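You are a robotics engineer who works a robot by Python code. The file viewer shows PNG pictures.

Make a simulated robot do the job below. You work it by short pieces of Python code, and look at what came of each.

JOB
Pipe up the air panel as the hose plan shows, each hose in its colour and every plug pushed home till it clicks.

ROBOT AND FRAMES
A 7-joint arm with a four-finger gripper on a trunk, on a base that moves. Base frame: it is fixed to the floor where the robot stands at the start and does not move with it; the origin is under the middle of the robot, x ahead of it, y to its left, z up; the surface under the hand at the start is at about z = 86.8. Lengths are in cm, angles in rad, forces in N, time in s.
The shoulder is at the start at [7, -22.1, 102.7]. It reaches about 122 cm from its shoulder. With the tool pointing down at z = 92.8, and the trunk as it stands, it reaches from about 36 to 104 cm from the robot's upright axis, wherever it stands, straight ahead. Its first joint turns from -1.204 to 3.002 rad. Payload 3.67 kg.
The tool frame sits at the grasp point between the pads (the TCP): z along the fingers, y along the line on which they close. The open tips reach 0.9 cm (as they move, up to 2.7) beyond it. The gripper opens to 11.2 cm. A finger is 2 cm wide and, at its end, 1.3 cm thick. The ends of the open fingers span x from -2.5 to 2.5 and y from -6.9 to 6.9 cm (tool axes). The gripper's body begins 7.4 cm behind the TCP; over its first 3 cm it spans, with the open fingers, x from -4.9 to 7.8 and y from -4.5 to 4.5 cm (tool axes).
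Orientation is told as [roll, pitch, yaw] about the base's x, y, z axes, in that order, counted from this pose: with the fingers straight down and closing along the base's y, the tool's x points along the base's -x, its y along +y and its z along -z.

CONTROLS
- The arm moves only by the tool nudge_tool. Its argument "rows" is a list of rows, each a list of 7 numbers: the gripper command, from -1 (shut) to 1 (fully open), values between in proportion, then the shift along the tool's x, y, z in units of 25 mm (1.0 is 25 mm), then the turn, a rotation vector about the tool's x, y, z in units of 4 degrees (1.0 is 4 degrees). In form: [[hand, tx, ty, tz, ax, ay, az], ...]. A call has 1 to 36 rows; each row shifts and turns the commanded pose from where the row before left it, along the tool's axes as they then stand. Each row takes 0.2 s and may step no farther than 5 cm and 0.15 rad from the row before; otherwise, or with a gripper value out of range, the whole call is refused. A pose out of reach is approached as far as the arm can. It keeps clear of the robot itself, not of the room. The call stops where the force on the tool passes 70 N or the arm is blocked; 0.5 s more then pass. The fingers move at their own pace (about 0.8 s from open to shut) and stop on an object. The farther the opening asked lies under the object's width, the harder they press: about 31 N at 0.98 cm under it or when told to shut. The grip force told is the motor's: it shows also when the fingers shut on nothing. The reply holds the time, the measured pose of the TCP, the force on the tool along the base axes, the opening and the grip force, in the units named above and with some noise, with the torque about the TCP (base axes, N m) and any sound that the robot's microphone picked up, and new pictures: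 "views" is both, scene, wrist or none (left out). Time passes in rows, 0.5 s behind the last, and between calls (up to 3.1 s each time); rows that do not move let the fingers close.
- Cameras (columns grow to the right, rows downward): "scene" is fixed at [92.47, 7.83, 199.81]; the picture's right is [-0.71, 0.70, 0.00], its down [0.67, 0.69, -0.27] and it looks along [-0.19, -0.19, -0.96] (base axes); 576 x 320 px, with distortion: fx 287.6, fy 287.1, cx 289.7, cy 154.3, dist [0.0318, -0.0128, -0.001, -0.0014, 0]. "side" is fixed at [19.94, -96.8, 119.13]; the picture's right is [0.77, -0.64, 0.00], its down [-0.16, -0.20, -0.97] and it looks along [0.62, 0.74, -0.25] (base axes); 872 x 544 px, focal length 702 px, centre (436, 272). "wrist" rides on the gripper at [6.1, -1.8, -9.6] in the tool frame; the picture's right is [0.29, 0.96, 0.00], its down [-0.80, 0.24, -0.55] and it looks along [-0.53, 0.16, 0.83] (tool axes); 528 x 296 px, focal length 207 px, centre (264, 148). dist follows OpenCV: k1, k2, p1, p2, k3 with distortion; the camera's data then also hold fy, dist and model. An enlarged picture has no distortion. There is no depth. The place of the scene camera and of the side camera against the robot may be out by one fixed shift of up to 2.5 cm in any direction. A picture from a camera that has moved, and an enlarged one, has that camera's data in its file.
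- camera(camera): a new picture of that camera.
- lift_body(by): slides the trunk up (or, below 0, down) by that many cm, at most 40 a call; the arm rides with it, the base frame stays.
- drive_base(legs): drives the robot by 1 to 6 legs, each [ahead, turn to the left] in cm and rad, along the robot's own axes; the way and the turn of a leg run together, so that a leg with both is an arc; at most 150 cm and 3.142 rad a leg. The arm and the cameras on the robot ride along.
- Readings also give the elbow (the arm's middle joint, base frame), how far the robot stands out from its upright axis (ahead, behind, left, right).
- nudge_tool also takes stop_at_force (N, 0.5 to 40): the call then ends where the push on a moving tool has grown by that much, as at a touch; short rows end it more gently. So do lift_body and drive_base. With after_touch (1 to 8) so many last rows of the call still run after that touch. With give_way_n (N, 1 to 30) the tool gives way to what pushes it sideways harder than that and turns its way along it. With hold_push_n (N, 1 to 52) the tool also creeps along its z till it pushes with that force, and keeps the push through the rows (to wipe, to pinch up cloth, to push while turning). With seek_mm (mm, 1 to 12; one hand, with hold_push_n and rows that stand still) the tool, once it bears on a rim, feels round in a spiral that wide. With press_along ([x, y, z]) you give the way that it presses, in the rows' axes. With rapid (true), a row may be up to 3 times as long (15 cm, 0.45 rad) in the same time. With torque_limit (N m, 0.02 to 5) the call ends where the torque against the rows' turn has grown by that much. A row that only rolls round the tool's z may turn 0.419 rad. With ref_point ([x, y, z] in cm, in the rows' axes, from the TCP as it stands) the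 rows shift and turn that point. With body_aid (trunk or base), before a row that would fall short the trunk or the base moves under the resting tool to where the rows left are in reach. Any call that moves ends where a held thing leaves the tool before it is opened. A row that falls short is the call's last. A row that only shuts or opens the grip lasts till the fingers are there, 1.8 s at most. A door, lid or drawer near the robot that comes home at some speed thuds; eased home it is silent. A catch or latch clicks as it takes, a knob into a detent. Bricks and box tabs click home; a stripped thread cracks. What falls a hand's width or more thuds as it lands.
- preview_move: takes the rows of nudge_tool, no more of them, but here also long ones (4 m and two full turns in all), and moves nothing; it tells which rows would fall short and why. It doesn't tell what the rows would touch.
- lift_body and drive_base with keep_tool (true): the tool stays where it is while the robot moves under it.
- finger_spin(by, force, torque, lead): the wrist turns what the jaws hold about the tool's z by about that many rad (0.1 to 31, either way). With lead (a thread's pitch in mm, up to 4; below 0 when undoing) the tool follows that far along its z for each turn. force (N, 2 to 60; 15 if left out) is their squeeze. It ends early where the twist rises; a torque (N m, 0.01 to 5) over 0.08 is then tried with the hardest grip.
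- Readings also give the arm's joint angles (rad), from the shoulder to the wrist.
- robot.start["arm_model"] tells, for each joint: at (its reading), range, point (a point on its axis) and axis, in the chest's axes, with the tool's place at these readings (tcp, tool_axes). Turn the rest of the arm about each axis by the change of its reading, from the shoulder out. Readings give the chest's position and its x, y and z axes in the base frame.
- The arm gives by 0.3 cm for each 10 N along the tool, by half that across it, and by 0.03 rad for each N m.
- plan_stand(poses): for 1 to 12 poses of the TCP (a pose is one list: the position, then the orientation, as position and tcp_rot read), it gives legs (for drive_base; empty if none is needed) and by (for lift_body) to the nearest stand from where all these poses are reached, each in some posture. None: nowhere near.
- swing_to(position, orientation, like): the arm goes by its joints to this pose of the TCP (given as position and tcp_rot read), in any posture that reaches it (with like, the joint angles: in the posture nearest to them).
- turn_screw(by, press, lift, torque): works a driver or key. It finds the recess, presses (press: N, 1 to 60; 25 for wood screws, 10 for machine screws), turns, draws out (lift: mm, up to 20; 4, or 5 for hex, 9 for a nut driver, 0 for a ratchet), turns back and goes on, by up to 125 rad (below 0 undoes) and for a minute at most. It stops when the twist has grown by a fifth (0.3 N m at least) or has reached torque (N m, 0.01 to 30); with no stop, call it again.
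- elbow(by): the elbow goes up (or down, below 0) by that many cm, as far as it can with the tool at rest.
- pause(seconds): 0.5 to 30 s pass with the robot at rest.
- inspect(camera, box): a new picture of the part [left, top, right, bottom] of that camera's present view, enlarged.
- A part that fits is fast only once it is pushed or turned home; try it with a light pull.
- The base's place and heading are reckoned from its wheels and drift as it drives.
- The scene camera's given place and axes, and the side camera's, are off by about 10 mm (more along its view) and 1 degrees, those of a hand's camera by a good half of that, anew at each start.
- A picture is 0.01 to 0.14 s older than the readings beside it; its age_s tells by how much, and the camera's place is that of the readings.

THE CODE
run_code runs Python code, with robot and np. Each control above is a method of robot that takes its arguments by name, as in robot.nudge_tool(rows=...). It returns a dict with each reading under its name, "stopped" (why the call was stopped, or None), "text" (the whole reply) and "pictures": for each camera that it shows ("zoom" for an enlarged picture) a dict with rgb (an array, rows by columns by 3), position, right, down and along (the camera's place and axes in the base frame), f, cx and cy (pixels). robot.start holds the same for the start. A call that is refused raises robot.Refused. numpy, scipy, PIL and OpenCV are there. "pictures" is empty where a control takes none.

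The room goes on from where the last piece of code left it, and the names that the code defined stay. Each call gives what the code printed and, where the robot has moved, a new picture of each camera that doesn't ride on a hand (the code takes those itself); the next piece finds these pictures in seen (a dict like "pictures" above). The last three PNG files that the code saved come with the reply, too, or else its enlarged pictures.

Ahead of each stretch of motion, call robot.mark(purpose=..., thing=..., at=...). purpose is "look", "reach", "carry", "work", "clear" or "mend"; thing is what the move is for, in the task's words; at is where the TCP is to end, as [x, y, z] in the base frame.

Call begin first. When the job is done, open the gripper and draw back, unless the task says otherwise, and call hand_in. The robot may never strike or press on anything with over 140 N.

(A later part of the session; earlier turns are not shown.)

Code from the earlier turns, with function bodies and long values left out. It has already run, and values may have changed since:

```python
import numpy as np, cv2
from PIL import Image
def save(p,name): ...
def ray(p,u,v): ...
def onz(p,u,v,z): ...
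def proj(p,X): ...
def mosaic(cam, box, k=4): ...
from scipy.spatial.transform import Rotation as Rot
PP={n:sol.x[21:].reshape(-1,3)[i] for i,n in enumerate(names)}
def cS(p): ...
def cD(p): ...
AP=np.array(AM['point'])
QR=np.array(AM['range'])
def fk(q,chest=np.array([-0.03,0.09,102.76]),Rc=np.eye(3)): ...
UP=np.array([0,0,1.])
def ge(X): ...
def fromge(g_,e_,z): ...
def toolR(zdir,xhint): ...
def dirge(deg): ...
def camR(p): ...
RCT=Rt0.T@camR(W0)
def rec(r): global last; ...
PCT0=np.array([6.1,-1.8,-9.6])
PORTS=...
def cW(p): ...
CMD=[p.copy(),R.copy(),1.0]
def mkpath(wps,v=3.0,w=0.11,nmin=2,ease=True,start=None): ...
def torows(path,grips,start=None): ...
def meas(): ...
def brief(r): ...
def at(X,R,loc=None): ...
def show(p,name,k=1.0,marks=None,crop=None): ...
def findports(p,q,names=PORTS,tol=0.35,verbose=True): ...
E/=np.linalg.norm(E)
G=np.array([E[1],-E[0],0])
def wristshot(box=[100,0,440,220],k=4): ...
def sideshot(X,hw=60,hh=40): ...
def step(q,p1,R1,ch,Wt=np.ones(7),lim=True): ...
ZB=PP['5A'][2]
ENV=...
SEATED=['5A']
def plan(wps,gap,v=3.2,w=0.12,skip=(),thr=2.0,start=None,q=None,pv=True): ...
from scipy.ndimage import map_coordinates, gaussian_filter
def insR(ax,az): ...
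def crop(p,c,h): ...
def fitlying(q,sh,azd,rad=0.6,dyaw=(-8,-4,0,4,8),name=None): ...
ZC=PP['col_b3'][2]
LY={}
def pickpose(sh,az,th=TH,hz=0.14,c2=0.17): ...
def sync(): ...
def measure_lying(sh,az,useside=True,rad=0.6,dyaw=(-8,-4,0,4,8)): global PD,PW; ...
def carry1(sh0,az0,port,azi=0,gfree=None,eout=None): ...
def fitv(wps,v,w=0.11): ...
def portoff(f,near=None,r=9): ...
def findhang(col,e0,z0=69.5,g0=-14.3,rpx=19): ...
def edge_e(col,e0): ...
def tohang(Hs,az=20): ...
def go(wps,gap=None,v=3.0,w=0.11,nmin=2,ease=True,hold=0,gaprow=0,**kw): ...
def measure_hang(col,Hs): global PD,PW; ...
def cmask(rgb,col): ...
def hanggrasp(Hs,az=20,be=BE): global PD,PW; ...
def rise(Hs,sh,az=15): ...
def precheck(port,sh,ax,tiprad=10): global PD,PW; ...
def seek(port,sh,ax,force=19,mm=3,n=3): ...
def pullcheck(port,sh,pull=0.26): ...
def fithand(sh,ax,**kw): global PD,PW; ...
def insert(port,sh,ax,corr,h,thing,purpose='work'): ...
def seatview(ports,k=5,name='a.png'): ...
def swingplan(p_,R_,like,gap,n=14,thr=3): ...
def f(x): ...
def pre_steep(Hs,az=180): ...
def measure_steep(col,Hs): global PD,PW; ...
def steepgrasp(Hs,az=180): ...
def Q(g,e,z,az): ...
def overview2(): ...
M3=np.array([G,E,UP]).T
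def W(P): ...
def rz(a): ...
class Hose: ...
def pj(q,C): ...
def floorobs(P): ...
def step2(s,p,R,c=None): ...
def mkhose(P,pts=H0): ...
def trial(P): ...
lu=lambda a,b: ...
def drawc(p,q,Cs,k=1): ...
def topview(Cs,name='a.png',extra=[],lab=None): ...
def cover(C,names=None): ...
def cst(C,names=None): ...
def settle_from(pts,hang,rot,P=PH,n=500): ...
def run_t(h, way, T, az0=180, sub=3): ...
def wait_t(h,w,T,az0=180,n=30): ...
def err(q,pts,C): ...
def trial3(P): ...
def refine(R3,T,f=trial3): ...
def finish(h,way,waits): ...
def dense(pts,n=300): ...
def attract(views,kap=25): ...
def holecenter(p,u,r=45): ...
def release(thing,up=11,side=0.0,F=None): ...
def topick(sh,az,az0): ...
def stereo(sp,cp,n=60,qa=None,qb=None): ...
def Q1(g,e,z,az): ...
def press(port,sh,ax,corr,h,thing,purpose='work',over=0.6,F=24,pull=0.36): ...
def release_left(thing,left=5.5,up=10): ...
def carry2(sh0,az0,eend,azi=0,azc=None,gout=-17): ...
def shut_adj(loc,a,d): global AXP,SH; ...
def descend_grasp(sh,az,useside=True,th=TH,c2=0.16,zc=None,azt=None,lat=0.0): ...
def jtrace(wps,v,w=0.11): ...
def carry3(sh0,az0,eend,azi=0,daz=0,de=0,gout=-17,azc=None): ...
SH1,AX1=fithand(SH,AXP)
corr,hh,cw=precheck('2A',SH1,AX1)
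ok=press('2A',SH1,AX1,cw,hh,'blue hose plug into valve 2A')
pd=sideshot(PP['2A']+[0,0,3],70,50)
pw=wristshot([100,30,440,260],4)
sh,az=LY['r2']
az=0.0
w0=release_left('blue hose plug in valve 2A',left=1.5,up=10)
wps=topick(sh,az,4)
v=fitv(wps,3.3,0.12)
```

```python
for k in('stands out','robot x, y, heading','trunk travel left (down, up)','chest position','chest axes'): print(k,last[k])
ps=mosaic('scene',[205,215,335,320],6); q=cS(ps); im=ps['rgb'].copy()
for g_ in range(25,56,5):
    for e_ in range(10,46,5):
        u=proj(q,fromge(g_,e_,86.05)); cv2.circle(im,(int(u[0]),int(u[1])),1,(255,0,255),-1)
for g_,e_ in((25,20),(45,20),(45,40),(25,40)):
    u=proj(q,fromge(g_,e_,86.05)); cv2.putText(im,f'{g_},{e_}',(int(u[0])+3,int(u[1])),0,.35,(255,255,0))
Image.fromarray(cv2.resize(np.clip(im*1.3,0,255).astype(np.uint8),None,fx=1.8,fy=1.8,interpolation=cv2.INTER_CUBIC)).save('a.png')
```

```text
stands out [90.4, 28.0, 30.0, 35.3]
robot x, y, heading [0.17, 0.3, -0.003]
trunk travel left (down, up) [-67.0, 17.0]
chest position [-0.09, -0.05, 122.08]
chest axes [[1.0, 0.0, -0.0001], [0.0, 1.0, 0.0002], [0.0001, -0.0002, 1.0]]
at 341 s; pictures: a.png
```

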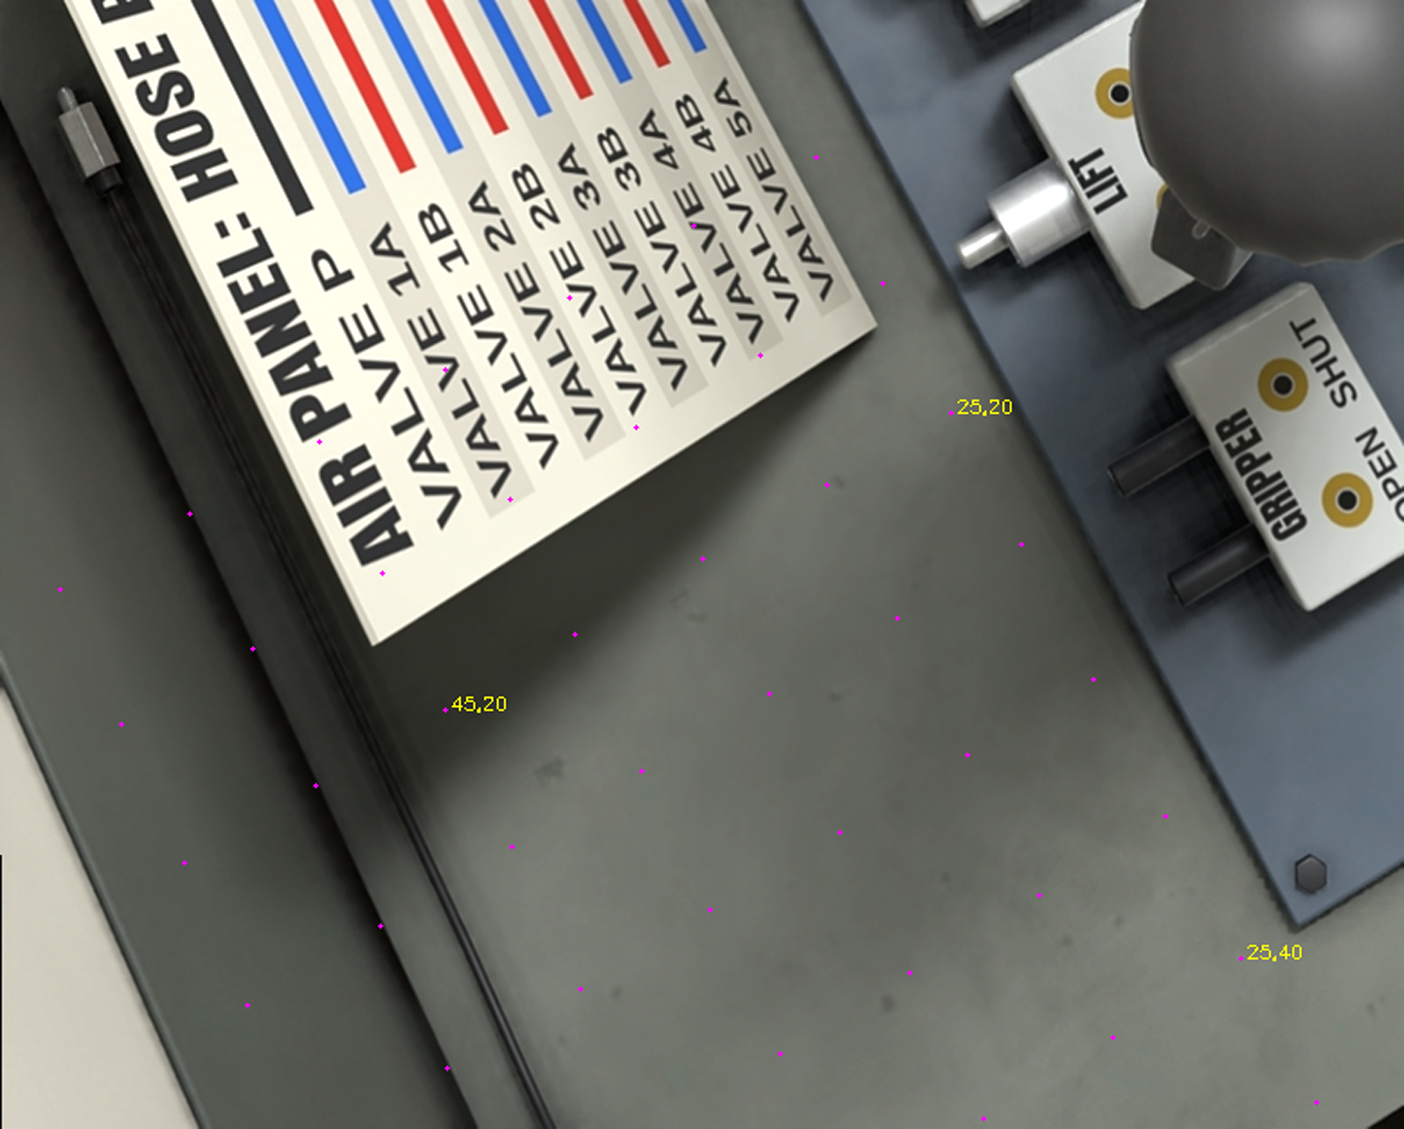

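```python
def topR(az,lean,tilt=0):
    """fingers down, +x towards az; tips lean towards the tool's +y by 'lean', and towards +x by 'tilt'"""
    h=dirge(az); R=toolR(-UP,h); R=R@Rot.from_rotvec([-np.radians(lean),0,0]).as_matrix(); return R@Rot.from_rotvec([0,np.radians(tilt),0]).as_matrix()
Rk=topR(90,11); print(M3.T@Rk)
def rpy(R): return Rot.from_matrix(R@np.diag([-1.,1,-1])).as_euler('xyz')
print(last['tcp_rot'],rpy(meas()[1]))
pk=fromge(47.2,34,86.5)-Rk@[0,0,2.5]
poses=[list(pk)+list(rpy(Rk))]
print(robot.plan_stand(poses=[[float(x) for x in p] for p in poses])['text'])
def basepose(a,t,b=(0.17,0.3,-0.003)):
    d=np.array([a*np.sinc(t/np.pi),a*(1-np.cos(t))/t if abs(t)>1e-6 else 0]); c,s=np.cos(b[2]),np.sin(b[2])
    return np.array([b[0]+c*d[0]-s*d[1],b[1]+s*d[0]+c*d[1]]),b[2]+t
for a,t in((18,0),(24,0),(12,.3),(15,.3),(18,.3),(12,.5),(15,.5),(8,.7),(0,.9)):
    xy,hd=basepose(a,t); S_=np.r_[xy+rz(np.degrees(hd))[:2,:2]@[7,-22.1],122.1]; wr=pk+Rk@[0,0,-22.15]
    print(a,t,'axis',ge(np.r_[xy,0])[:2],'shoulder',ge(S_)[:2],'wrist dist',np.linalg.norm(wr-S_).round(1))
print('arm lengths',[np.linalg.norm(AP[i+1]-AP[i]).round(1) for i in range(6)])
```

```text
[[ 0.    0.98  0.19]
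 [ 1.   -0.   -0.  ]
 [ 0.    0.19 -0.98]]
[0.001, -0.324, 2.968] [ 0.   -0.32  2.97]
legs: [[0.0, 0.38], [40.39, 0.0], [0.0, -0.38]]
by: 0.0
18 0 axis [-47.67 -10.92] shoulder [-35.58 -30.7 ] wrist dist 102.0
24 0 axis [-41.85  -9.48] shoulder [-29.75 -29.26] wrist dist 96.7
12 0.3 axis [-54.1  -10.67] shoulder [-36.7  -25.99] wrist dist 100.0
15 0.3 axis [-51.34  -9.52] shoulder [-33.94 -24.85] wrist dist 97.1
18 0.3 axis [-48.57  -8.38] shoulder [-31.18 -23.71] wrist dist 94.3
12 0.5 axis [-54.68  -9.62] shoulder [-34.59 -21.18] wrist dist 95.5
15 0.5 axis [-52.06  -8.22] shoulder [-31.97 -19.78] wrist dist 92.6
8 0.7 axis [-58.64 -10.86] shoulder [-36.65 -18.2 ] wrist dist 95.5
0 0.9 axis [-65.15 -15.23] shoulder [-42.14 -18.06] wrist dist 100.0
arm lengths [np.float64(8.5), np.float64(15.6), np.float64(36.6), np.float64(15.8), np.float64(32.6), np.float64(5.5)]
at 341 s; pictures: scene, side
```

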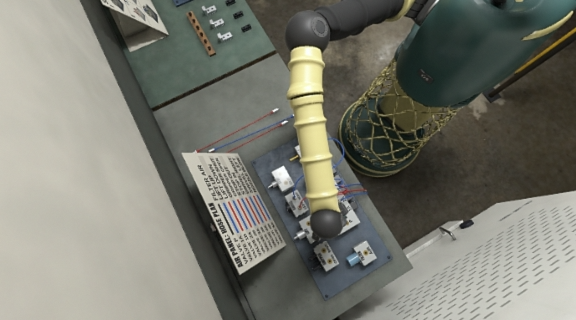

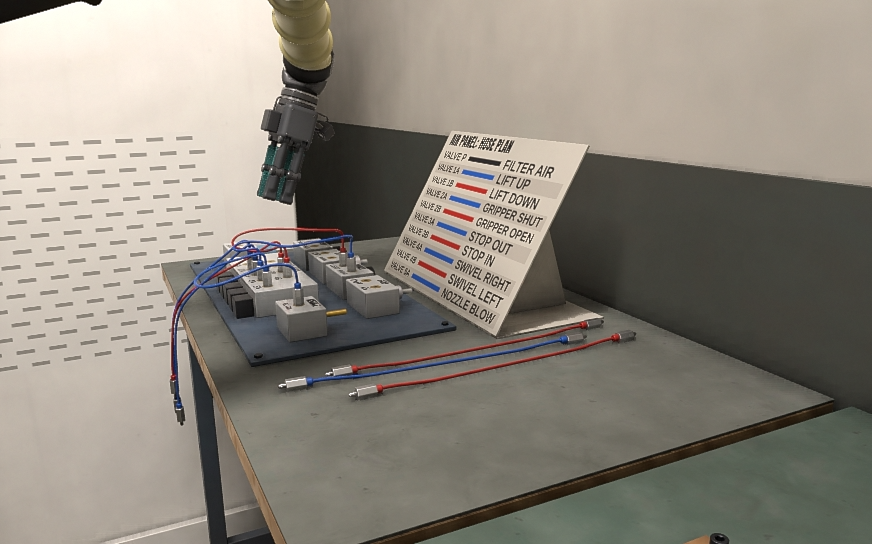

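```python
CH=[None,None]
_fk0=fk
def fk(q,chest=None,Rc=None):
    if CH[0] is not None: return _fk0(q,CH[0],CH[1])
    return _fk0(q,np.array(last['chest position']),np.array(last['chest axes']).T)
q_now=np.array(last['joint angles'])
def trybase(a,t,targets,dz=0,verbose=True):
    xy,hd=basepose(a,t); CH[0]=np.r_[xy+[-.26,-.35],122.08+dz]; CH[1]=rz(np.degrees(hd))
    q=q_now.copy(); p_,R_,_,_=fk(q); st=(p_,R_); out=[]; 
    for T in targets:
        path=mkpath([T],3,0.1,start=st); me=0; qs=[]
        for pp,RR in path:
            q,er=step(q,pp,RR,None); me=max(me,er); qs.append(q)
        qs=np.array(qs); mm=np.minimum(qs-QR[:,0],QR[:,1]-qs).min(0); out.append((round(me,1),'j%d'%(mm.argmin()+1),float(mm.min().round(2)),q.round(2).tolist())); st=T
    CH[0]=None
    if verbose:
        print(a,t,'start',ge(p_).round(0))
        for o in out: print('    ',o)
for a,t in((15,.3),(18,.3),(15,.5),(20,.4),(22,.5)):
    trybase(a,t,[(pk+[0,0,8]-2*G,Rk),(pk,Rk)])
```

```text
15 0.3 start [  8.  40. 105.]
     (np.float64(0.0), 'j5', 0.5, [1.73, 0.19, 1.02, 0.78, 1.89, 1.24, -0.5])
     (np.float64(0.0), 'j2', 0.54, [1.61, 0.14, 1.02, 0.62, 1.89, 1.19, -0.57])
18 0.3 start [ 11.  41. 105.]
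     (np.float64(0.0), 'j5', 0.5, [1.77, 0.25, 1.01, 0.94, 1.86, 1.21, -0.4])
     (np.float64(0.0), 'j2', 0.61, [1.66, 0.21, 1.0, 0.82, 1.85, 1.15, -0.46])
15 0.5 start [ -4.  52. 105.]
     (np.float64(0.0), 'j5', 0.5, [1.82, 0.51, 0.94, 1.03, 1.85, 1.19, -0.39])
     (np.float64(0.0), 'j6', 0.82, [1.7, 0.48, 0.94, 0.92, 1.85, 1.12, -0.44])
20 0.4 start [  7.  49. 105.]
     (np.float64(0.0), 'j5', 0.5, [1.84, 0.43, 0.96, 1.14, 1.82, 1.18, -0.3])
     (np.float64(0.0), 'j2', 0.8, [1.73, 0.4, 0.95, 1.04, 1.81, 1.11, -0.34])
22 0.5 start [  2.  55. 105.]
     (np.float64(0.0), 'j5', 0.5, [1.9, 0.61, 0.9, 1.31, 1.78, 1.16, -0.22])
     (np.float64(0.0), 'j6', 0.86, [1.79, 0.58, 0.89, 1.22, 1.76, 1.08, -0.25])
at 341 s; pictures: none, as the robot has not moved
```

```python
robot.mark(purpose='reach',thing='black hose (behind the sign), free plug',at=pk.tolist())
r=rec(robot.drive_base(legs=[[17,0.3]])); brief(r); print(r['robot x, y, heading'],r['chest position'],r['chest axes']); sync(); print(ge(CMD[0]))
PW=wristshot([0,0,528,296],3); q=cW(PW); f=findports(PW,q,[n for n in PORTS if n not in SEATED])
show(PW,'a.png',1,[(proj(q,PP[n]),) for n in PORTS if (PP[n]-q['position'])@q['along']>2])
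```

```text
{'stopped': None, 'time_s': 343.4, 'ft_force': [0.3, -0.7, -0.4], 'wrist_torque': [0.01, -0.04, 0.01], 'finger_gap': 2.18, 'gripper_force': 0.1, 'joint angles': [1.946, 0.134, 1.044, 1.323, 2.377, 1.375, 1.098], 'elbow': [78.28, -5.68, 139.4]}
[17.2, 2.46, 0.301] [17.14, 2.51, 122.23] [[0.9559, 0.2938, 0.0003], [-0.2938, 0.9559, 0.0004], [-0.0002, -0.0005, 1.0]]
[  9.95  41.17 104.7 ]
2B 0.83 [1160.1   530.14] [ 0.1  -0.21]
1B 0.84 [1120.42  503.19] [ 0.11 -0.19]
DOWN 0.88 [1369.18  435.94] [ 0.14 -0.24]
UP 0.89 [1329.69  393.32] [ 0.15 -0.22]
SHUT 0.88 [1254.14  311.26] [ 0.18 -0.22]
OPEN 0.92 [1197.39  249.35] [ 0.21 -0.19]
at 343 s; pictures: scene, side, a.png
```

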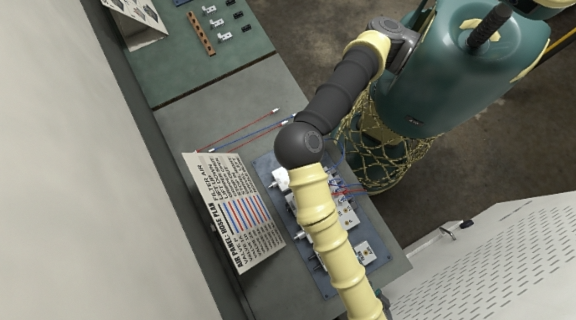

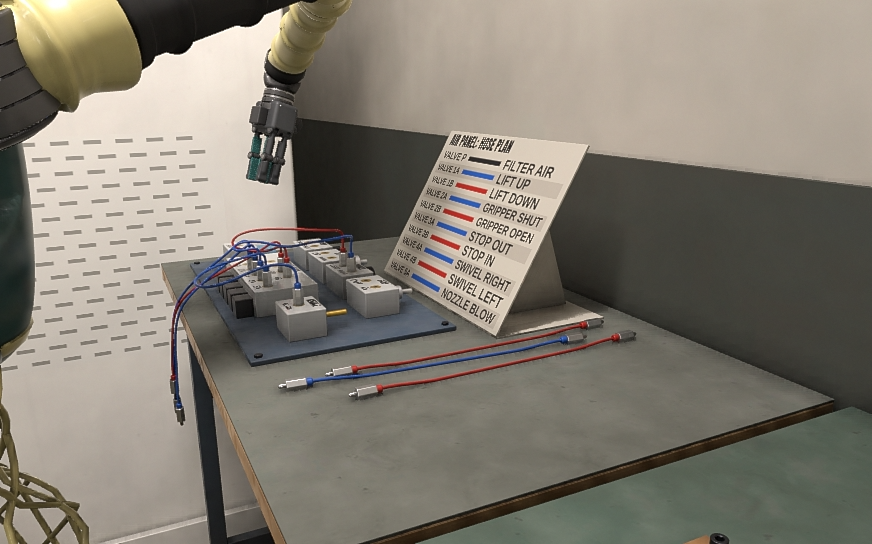

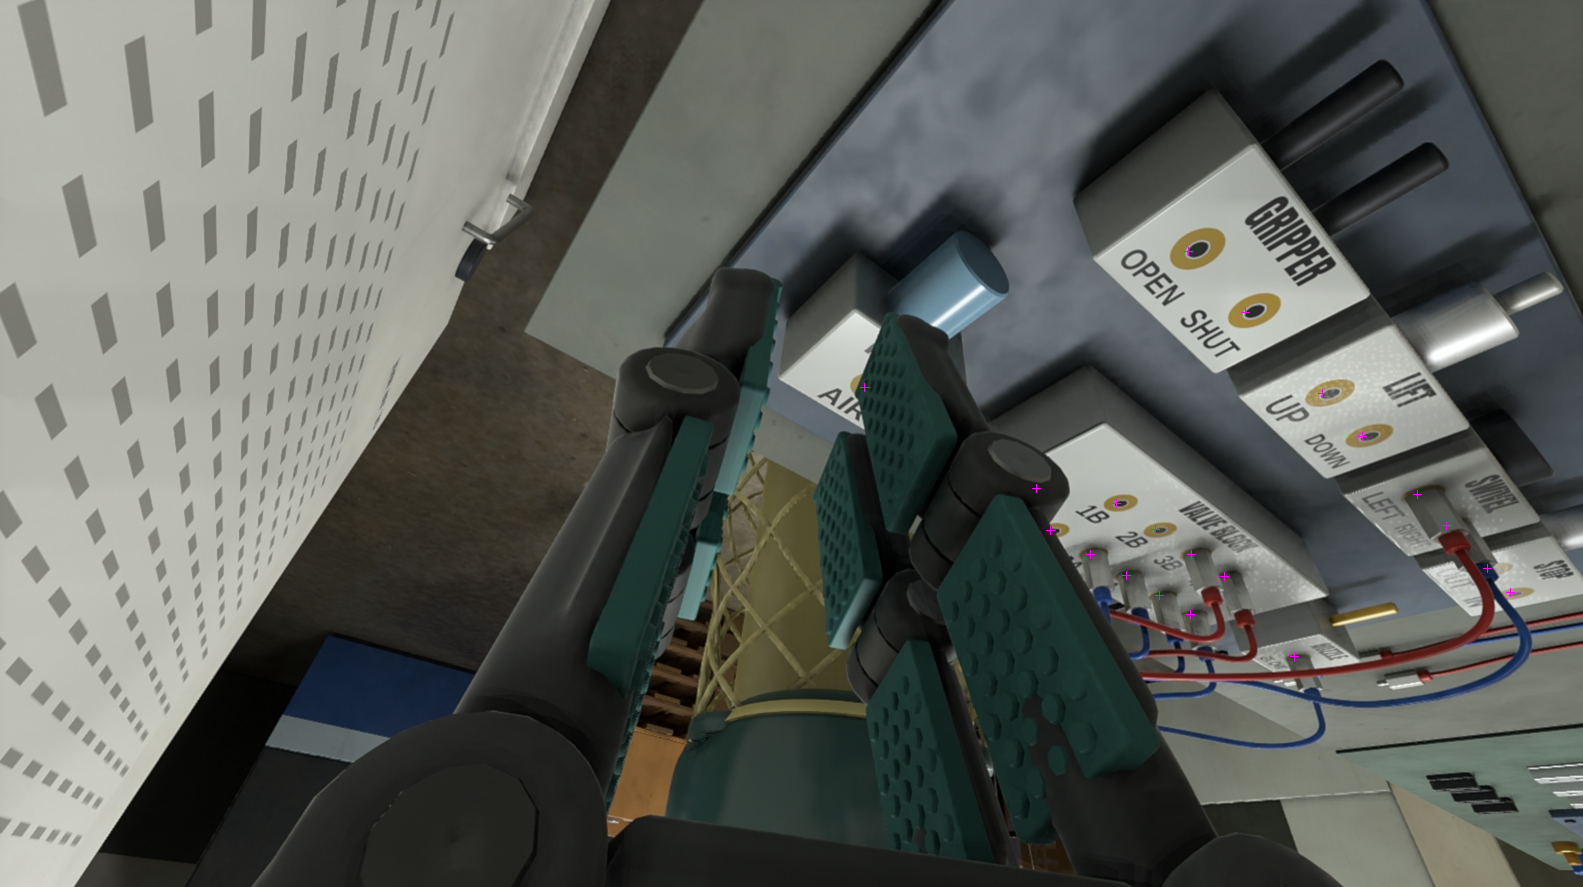

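```python
BC=[np.eye(3),np.zeros(3)]
def toolfromcam(w):
    R=camR(w)@RCT.T; t=w['position']-R@PCT0
    return BC[0]@t+BC[1],BC[0]@R
def basecal(PW,names=None,dz=0.0,yaw=True):
    q=cW(PW); f=findports(PW,q,names or [n for n in PORTS if n not in SEATED],verbose=False)
    A=np.array([onz(q,*c,ZB-dz)[:2] for c in f.values()]); B=np.array([PP[n][:2] for n in f]); a=A-A.mean(0); b=B-B.mean(0)
    th=np.arctan2((a[:,0]*b[:,1]-a[:,1]*b[:,0]).sum(),(a*b).sum()) if yaw else 0; Rz=rz(np.degrees(th)); sh_=np.r_[B.mean(0)-Rz[:2,:2]@A.mean(0),0]
    BC[0],BC[1]=Rz@BC[0],Rz@BC[1]+sh_; print(list(f),'yaw',round(th,4),'shift',(B-A).mean(0).round(2),'scale',round(np.sqrt((a*a).sum()/(b*b).sum()),4),'res',np.abs(A@Rz[:2,:2].T+sh_[:2]-B).max().round(2))
basecal(PW,yaw=False); sync(); q=cW(PW)
for u in((527,331),(715,0),(620,168),(615,378)): print(ge(onz(q,*u,86.05)))
for u in((665,337),(945,0)): print('plate',ge(onz(q,*u,86.8)))
Rk=topR(90,11)
pre=fromge(44.0,34.5,94.5)-Rk@[0,0,2.6]
wps=[(fromge(27,39,105),Rot.from_rotvec(0.55*Rot.from_matrix(Rk@CMD[1].T).as_rotvec()).as_matrix()@CMD[1]),(pre,Rk)]
plan(wps,4.0,v=3.0,w=0.12,thr=6)
```

```text
['2B', '1B', 'DOWN', 'UP', 'SHUT', 'OPEN'] yaw 0 shift [-0.15  0.21] scale 1.0043 res 0.06
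[-11.8   46.43  86.05]
[ 8.65 46.2  86.05]
[ 0.7  46.28 86.05]
[-11.91  40.93  86.05]
plate [-6.12 40.33 86.8 ]
plate [13.71 40.13 86.8 ]
15 rows; end q [ 1.77  0.24  1.01  0.95  1.86  1.21 -0.38] margin 0.5 j 5 err 0.0 step 0.13 min|q6| 1.21 elb [ 81. -11. 131.]
   near: {('finger', 'wall'): (3.7, 14), ('knuckle', 'wall'): (4.06, 14), ('body', 'wall'): (4.73, 14)}
    every row is in reach
at 343 s; pictures: scene, side
```

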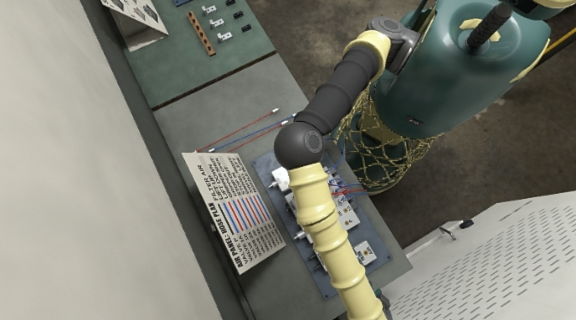

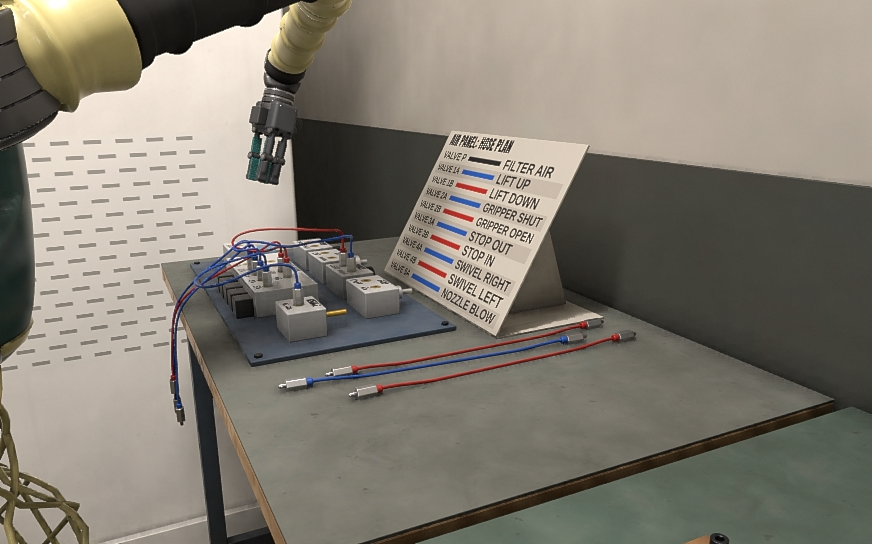

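```python
ENV['table']=((-12,49.3),(-59.6,46.3),(82.4,86.05)); ENV['plate']=((-6.95,22.6),(-19.8,40.1),(86,86.8)); ENV['rods']=((17.5,21.6),(22,29.2),(87.5,90)); ENV['liftcyl']=((17.5,23),(13.5,17.5),(87,90.8))
r=go(wps,gap=3.4,v=3.0,w=0.12)
PW=wristshot([0,0,528,296],3); q=cW(PW); im=np.clip(PW['rgb']*1.4,0,255).astype(np.uint8)
for g_ in range(40,54,2):
    for e_ in range(20,46,2):
        u=proj(q,fromge(g_,e_,86.05)); cv2.circle(im,(int(u[0]),int(u[1])),2,(255,0,255),-1)
        if g_%4==2 and e_%8==0: cv2.putText(im,f'{g_},{e_}',(int(u[0])+3,int(u[1])),0,.45,(255,255,0))
Image.fromarray(im).save('a.png')
```

```text
{'stopped': None, 'ft_force': [0.3, 0.2, 0.4], 'finger_gap': 3.35, 'joint angles': [1.77, 0.243, 1.014, 0.946, 1.852, 1.216, -0.386]} 
    rows 15 at [43.5  34.5  96.98] err [-0.   -0.   -0.07] [-0.006, -0.001, -0.001]
at 347 s; pictures: scene, side, a.png
```

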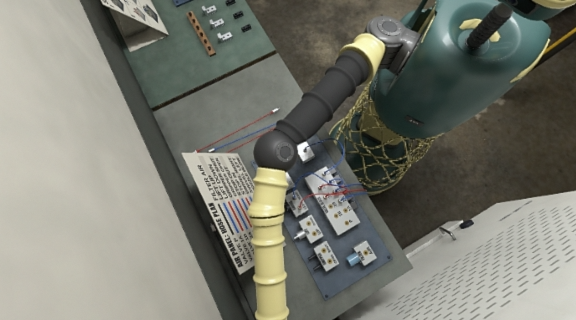

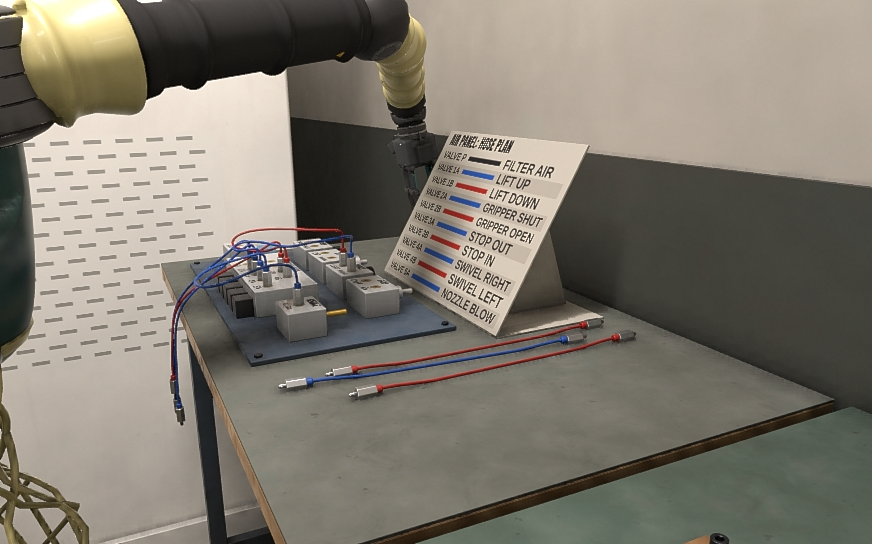

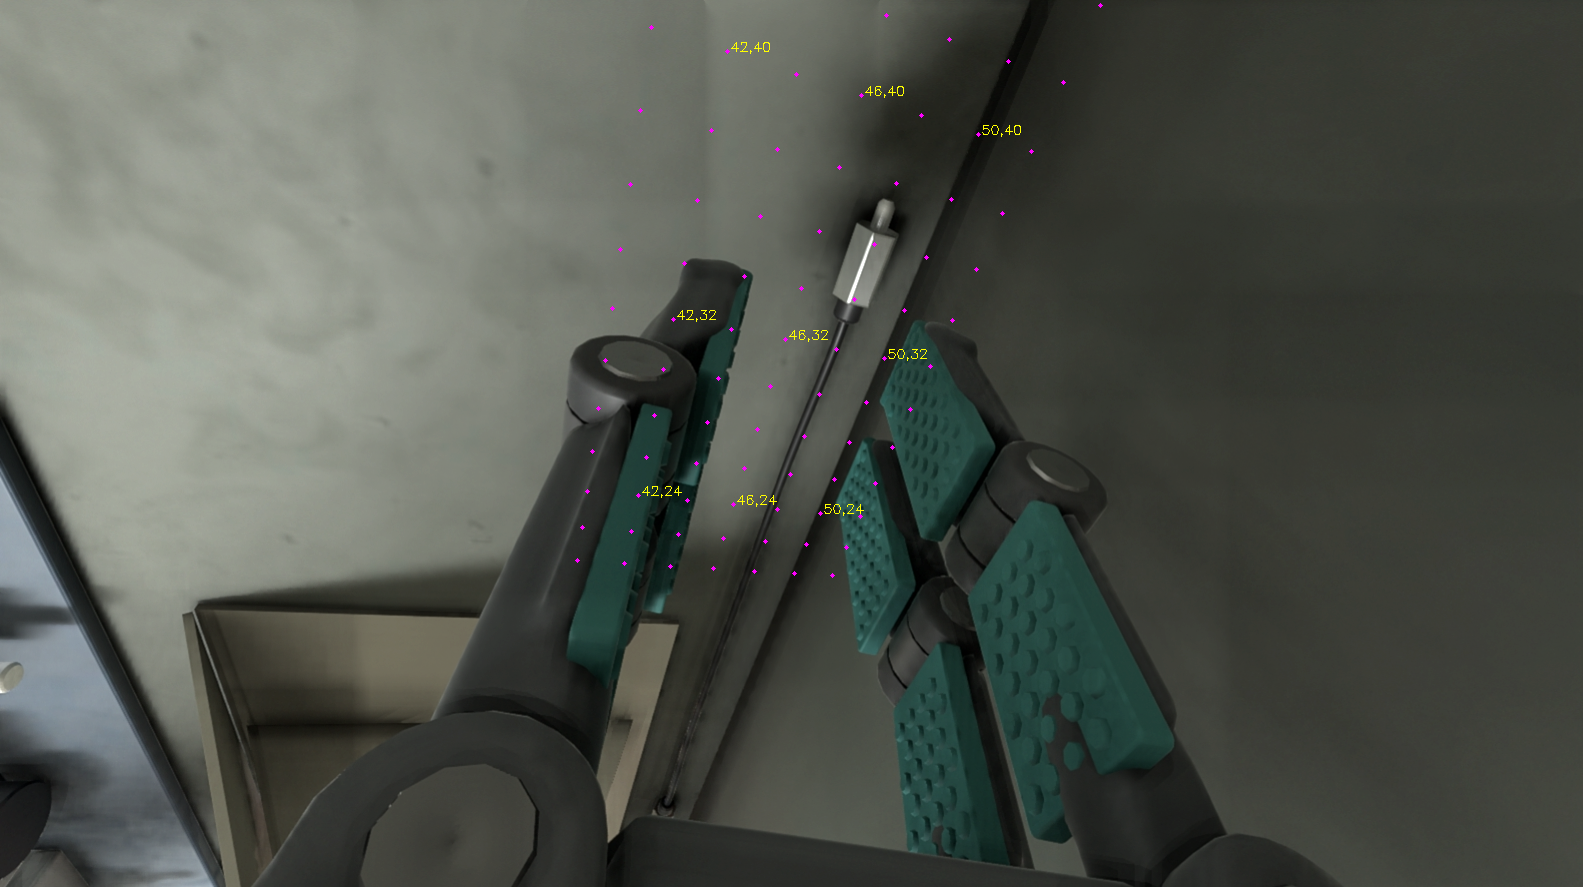

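```python
PW=wristshot([220,30,360,160],6); shk,azk,sc=fitlying(cW(PW),fromge(47.75,36.1,ZC),90,rad=0.8,name='a.png'); print(ge(shk),azk,sc)
# wall paint line
pa=mosaic('side',[290,100,872,200],2); qa=cD(pa); g_=pa['rgb'].mean(2)
pts=[]
for x in list(range(20,150,10))+list(range(640,1150,20)):
    col=gaussian_filter(g_[:,x],1); d=np.diff(col); y=d.argmin()
    if d[y]<-15: pts.append((x+.5,y+1))
ra=np.array([ray(qa,*u)[1] for u in pts]); na=np.linalg.svd(ra)[2][-1]; res=ra@na; ra=ra[np.abs(res)<3*np.median(np.abs(res))+1e-4]; na=np.linalg.svd(ra)[2][-1]
pb=mosaic('scene',[60,0,250,320],3); qb=cS(pb); g_=pb['rgb'].mean(2); pts=[]
for y in range(10,pb['rgb'].shape[0]-10,25):
    row=gaussian_filter(g_[y],1); d=np.diff(row)[:int(150+y*0.5)]; x=d.argmin()
    if d[x]<-12 and row[max(x-8,0)]>130: pts.append((x+1,y+.5))
rb=np.array([ray(qb,*u)[1] for u in pts]); nb=np.linalg.svd(rb)[2][-1]; res=rb@nb; rb=rb[np.abs(res)<3*np.median(np.abs(res))+1e-4]; nb=np.linalg.svd(rb)[2][-1]
for e_ in(-50,0,35):
    X=np.linalg.solve(np.array([na,nb,E]),[na@qa['position'],nb@qb['position'],E@fromge(0,e_,0)]); print('wall',ge(X))
show(pb,'b.png',1,[(u,) for u in pts])
```

```text
[47.64 36.67 86.74] 89.32942844240492 0.8306885948564282
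wall [ 50.41 -50.   111.3 ]
wall [54.23 -0.   98.73]
wall [56.91 35.   89.92]
at 347 s; pictures: a.png, b.png
```

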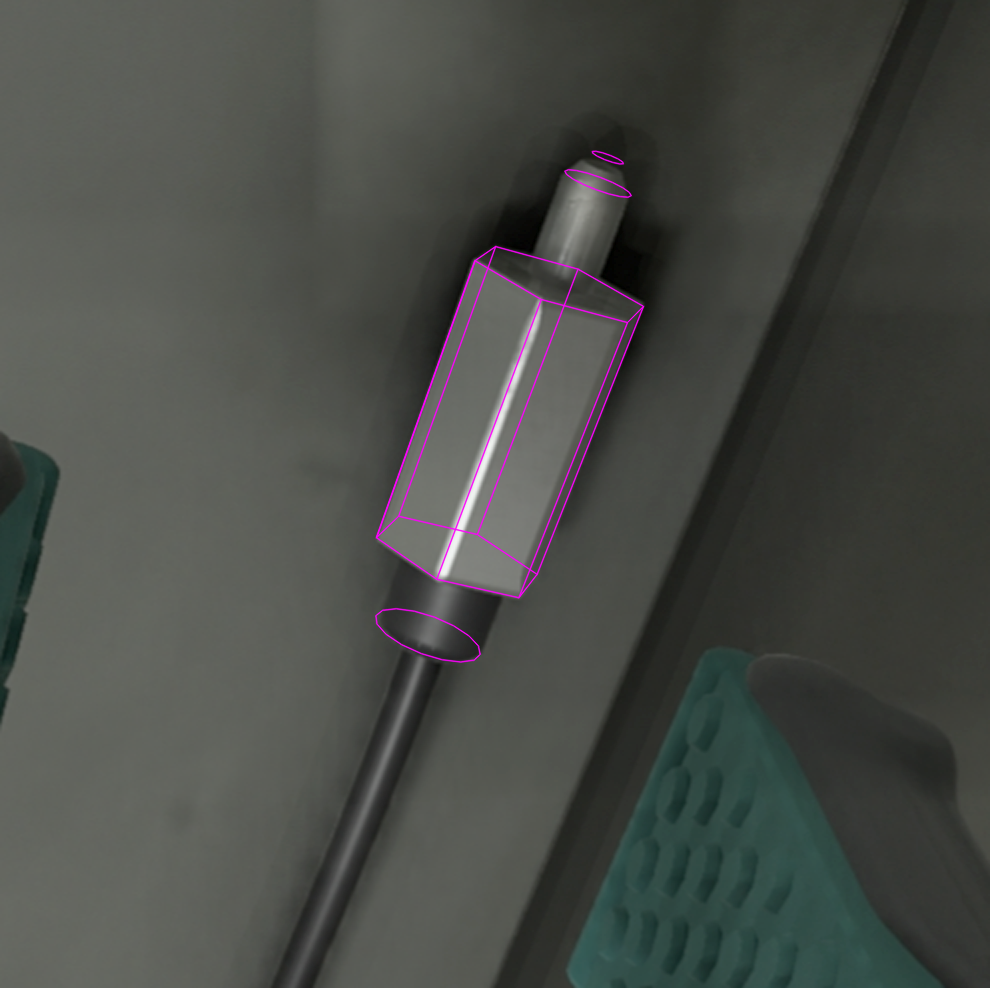

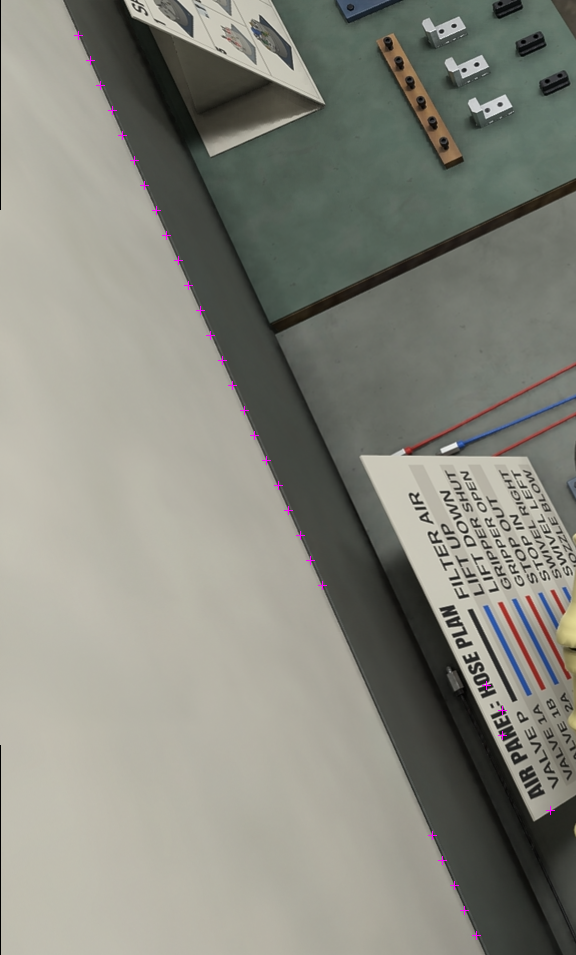

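```python
g_=pa['rgb'].mean(2); pts=[]
for x in list(range(8,60,10))+list(range(640,1150,40)):
    col=gaussian_filter(g_[:,x],1); d=np.diff(col); y=d.argmin(); pts.append((x+.5,y+1))
    o,dd=ray(qa,x+.5,y+1); X=o+dd*((qb['position']-o)@nb)/(dd@nb); print(x,y,ge(X))
show(pa,'a.png',1,[(u,) for u in pts])
for u in((907,0),(495,987)): pass
qw=cW(wristshot([0,0,528,296],3))
for u in((1030,0),(905,297),(833,470),(690,820)): print('edge',ge(onz(qw,*u,86.05)))
```

```text
8 334 [ 79.42 303.12  15.95]
18 364 [ 82.68 306.31   5.26]
28 285 [ 71.1  244.8   43.26]
38 282 [ 70.02 230.96  46.8 ]
48 281 [ 69.23 218.94  49.41]
58 279 [ 68.39 207.29  52.18]
640 110 [ 50.81 -18.64 109.96]
680 115 [ 50.82 -23.25 109.94]
720 119 [ 50.8  -27.56 110.  ]
760 124 [ 50.8  -31.55 109.99]
800 129 [ 50.81 -35.28 109.97]
840 134 [ 50.81 -38.77 109.96]
880 138 [ 50.8  -42.06 110.01]
920 143 [ 50.8  -45.14 110.  ]
960 148 [ 50.81 -48.04 109.98]
1000 153 [ 50.81 -50.78 109.97]
1040 158 [ 50.82 -53.36 109.96]
1080 162 [ 50.8  -55.81 110.01]
1120 167 [ 50.81 -58.13 109.99]
edge [49.87 43.5  86.05]
edge [49.8  34.49 86.05]
edge [49.78 26.47 86.05]
edge [49.88 -5.49 86.05]
at 347 s; pictures: a.png
```

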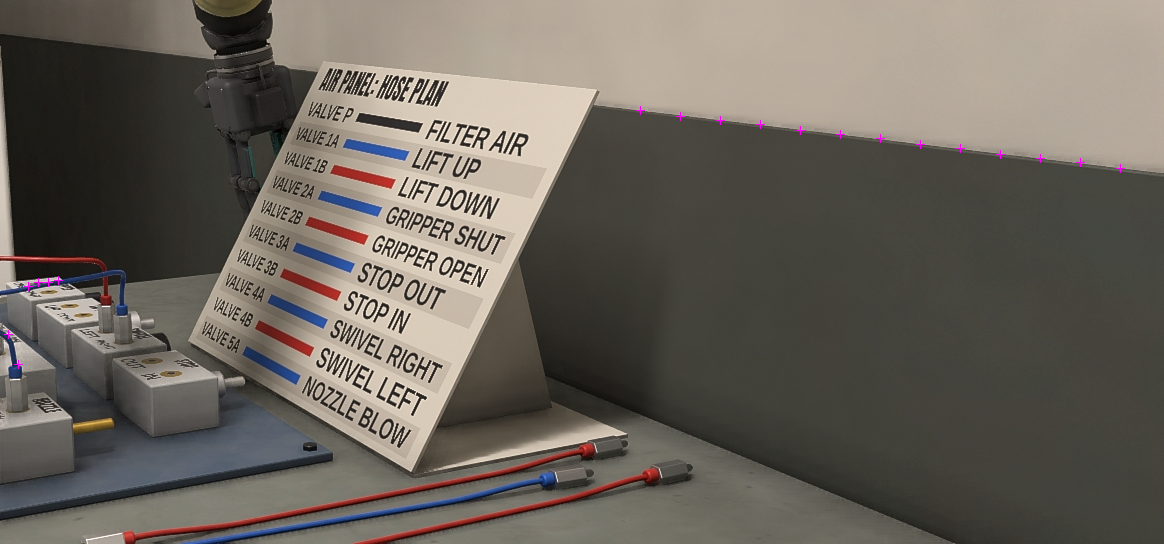

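```python
ENV['wall']=((50.8,60),(-200,200),(0,200)); ENV['table']=((-12,49.8),(-59.6,46.3),(82.4,86.05))
sync(); TIP=np.array([0,0,2.6])
cen=shk-1.18*dirge(azk); c_=ge(cen); tipg=fromge(c_[0]-0.1,c_[1],86.62)
wps=[at(tipg-3.2*Rk[:,2]-0.1*G,Rk,TIP)]
plan(wps+[at(tipg,Rk,TIP)],2.3,v=1.5,thr=2)
r=go(wps,gap=2.3,v=1.5)
PW=wristshot([200,40,360,200],5); shk2,azk2,sc=fitlying(cW(PW),shk,azk,rad=0.5,dyaw=(0,),name='b.png'); print(ge(shk2),azk2,sc); save(PW,'a.png')
```

```text
8 rows; end q [ 1.63  0.16  1.02  0.72  1.86  1.18 -0.5 ] margin 0.56 j 2 err 0.0 step 0.05 min|q6| 1.18 elb [ 81.  -6. 123.]
   near: {('finger', 'wall'): (0.81, 7), ('knuckle', 'wall'): (1.17, 7), ('body', 'wall'): (1.0, 7), ('finger', 'table'): (0.03, 7)}
    every row is in reach
{'stopped': None, 'ft_force': [0.3, -0.2, -0.1], 'finger_gap': 2.28, 'joint angles': [1.674, 0.185, 1.028, 0.771, 1.861, 1.196, -0.478]} 
    rows 6 at [46.34 35.56 92.13] err [ 0.04  0.06 -0.18] [0.007, 0.001, 0.0]
[47.72 36.7  86.74] 89.06826636912065 0.7557956113853527
at 348 s; pictures: scene, side, b.png, a.png
```

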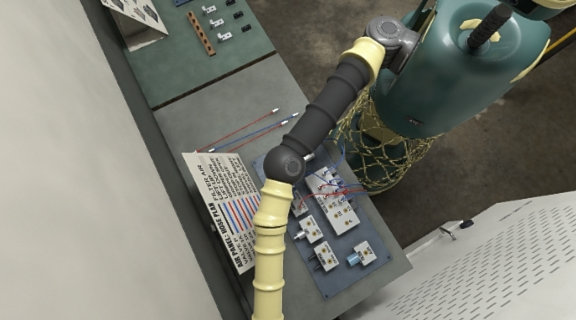

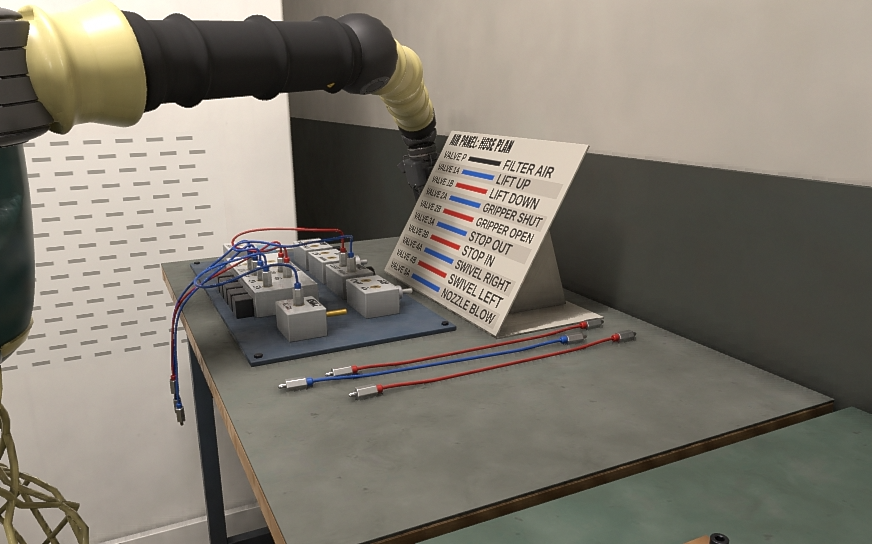

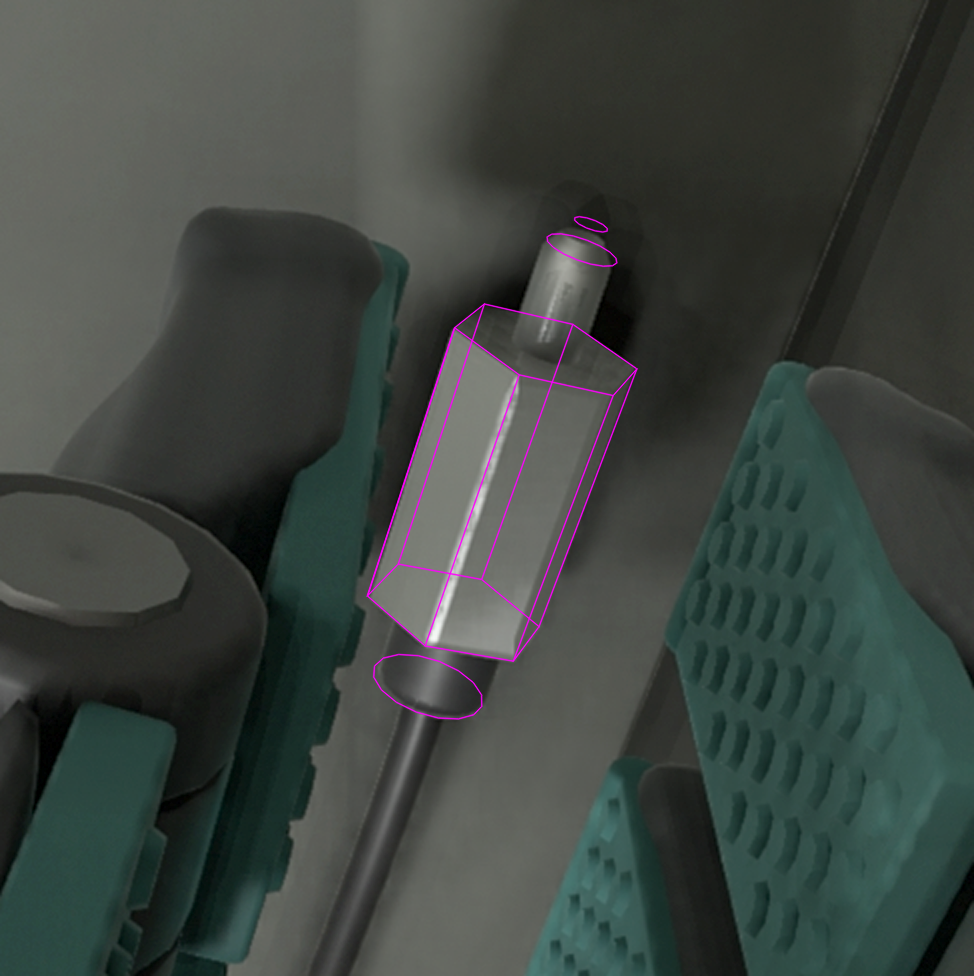

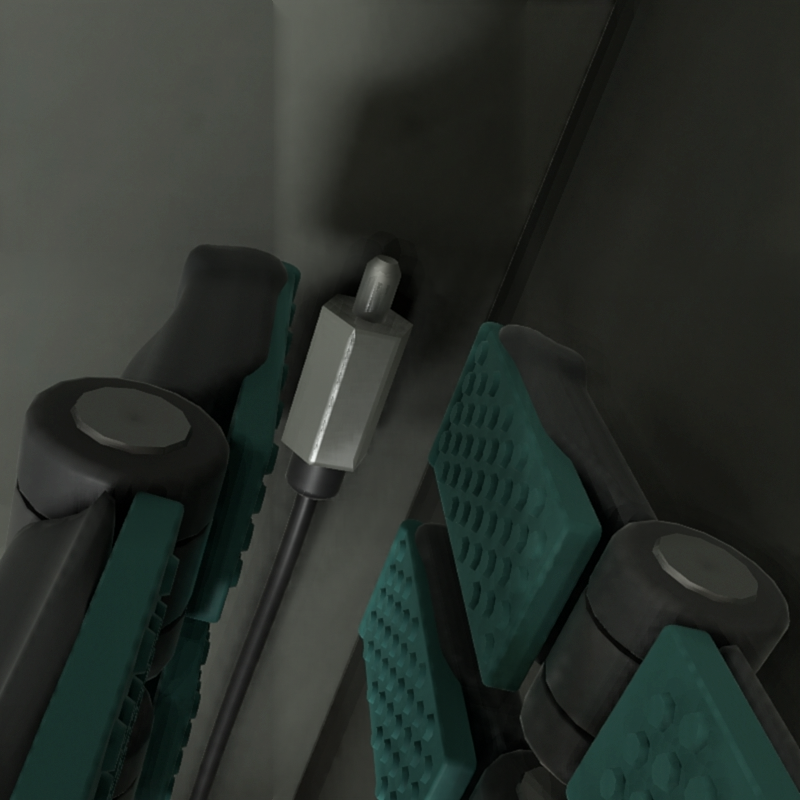

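```python
sync(); cen=shk2-1.18*dirge(azk2); c_=ge(cen); tipg=fromge(c_[0]-0.08,c_[1],86.45)
t0_=CMD[0].copy(); tg=at(tipg,Rk,TIP)[0]
path=[(t0_+(tg-t0_)*s,Rk) for s in(.15,.3,.45,.6,.72,.8,.86,.91,.955,1)]
r=rec(robot.nudge_tool(rows=torows(path,[CMD[2]]*10),stop_at_force=3)); brief(r); sync(); print('tip',ge(CMD[0]+CMD[1]@TIP))
PW=wristshot([200,40,360,200],5); s3,a3,sc=fitlying(cW(PW),shk2,azk2,rad=0.4,dyaw=(0,),name='b.png'); print(ge(s3),CMD[1].T@(s3-1.18*dirge(a3)-CMD[0])); save(PW,'a.png')
```

```text
{'stopped': None, 'time_s': 350.8, 'ft_force': [-0.1, -0.4, 0.1], 'wrist_torque': [-0.01, -0.01, -0.01], 'finger_gap': 2.28, 'gripper_force': 0.1, 'joint angles': [1.628, 0.161, 1.025, 0.705, 1.854, 1.183, -0.508], 'elbow': [81.33, -6.34, 123.12]}
    joints allow a turn about the tool's z of: [3.491, -2.443]
tip [47.52 35.46 86.62]
[47.64 36.69 86.74] [0.05 0.14 2.5 ]
at 351 s; pictures: scene, side, b.png, a.png
```

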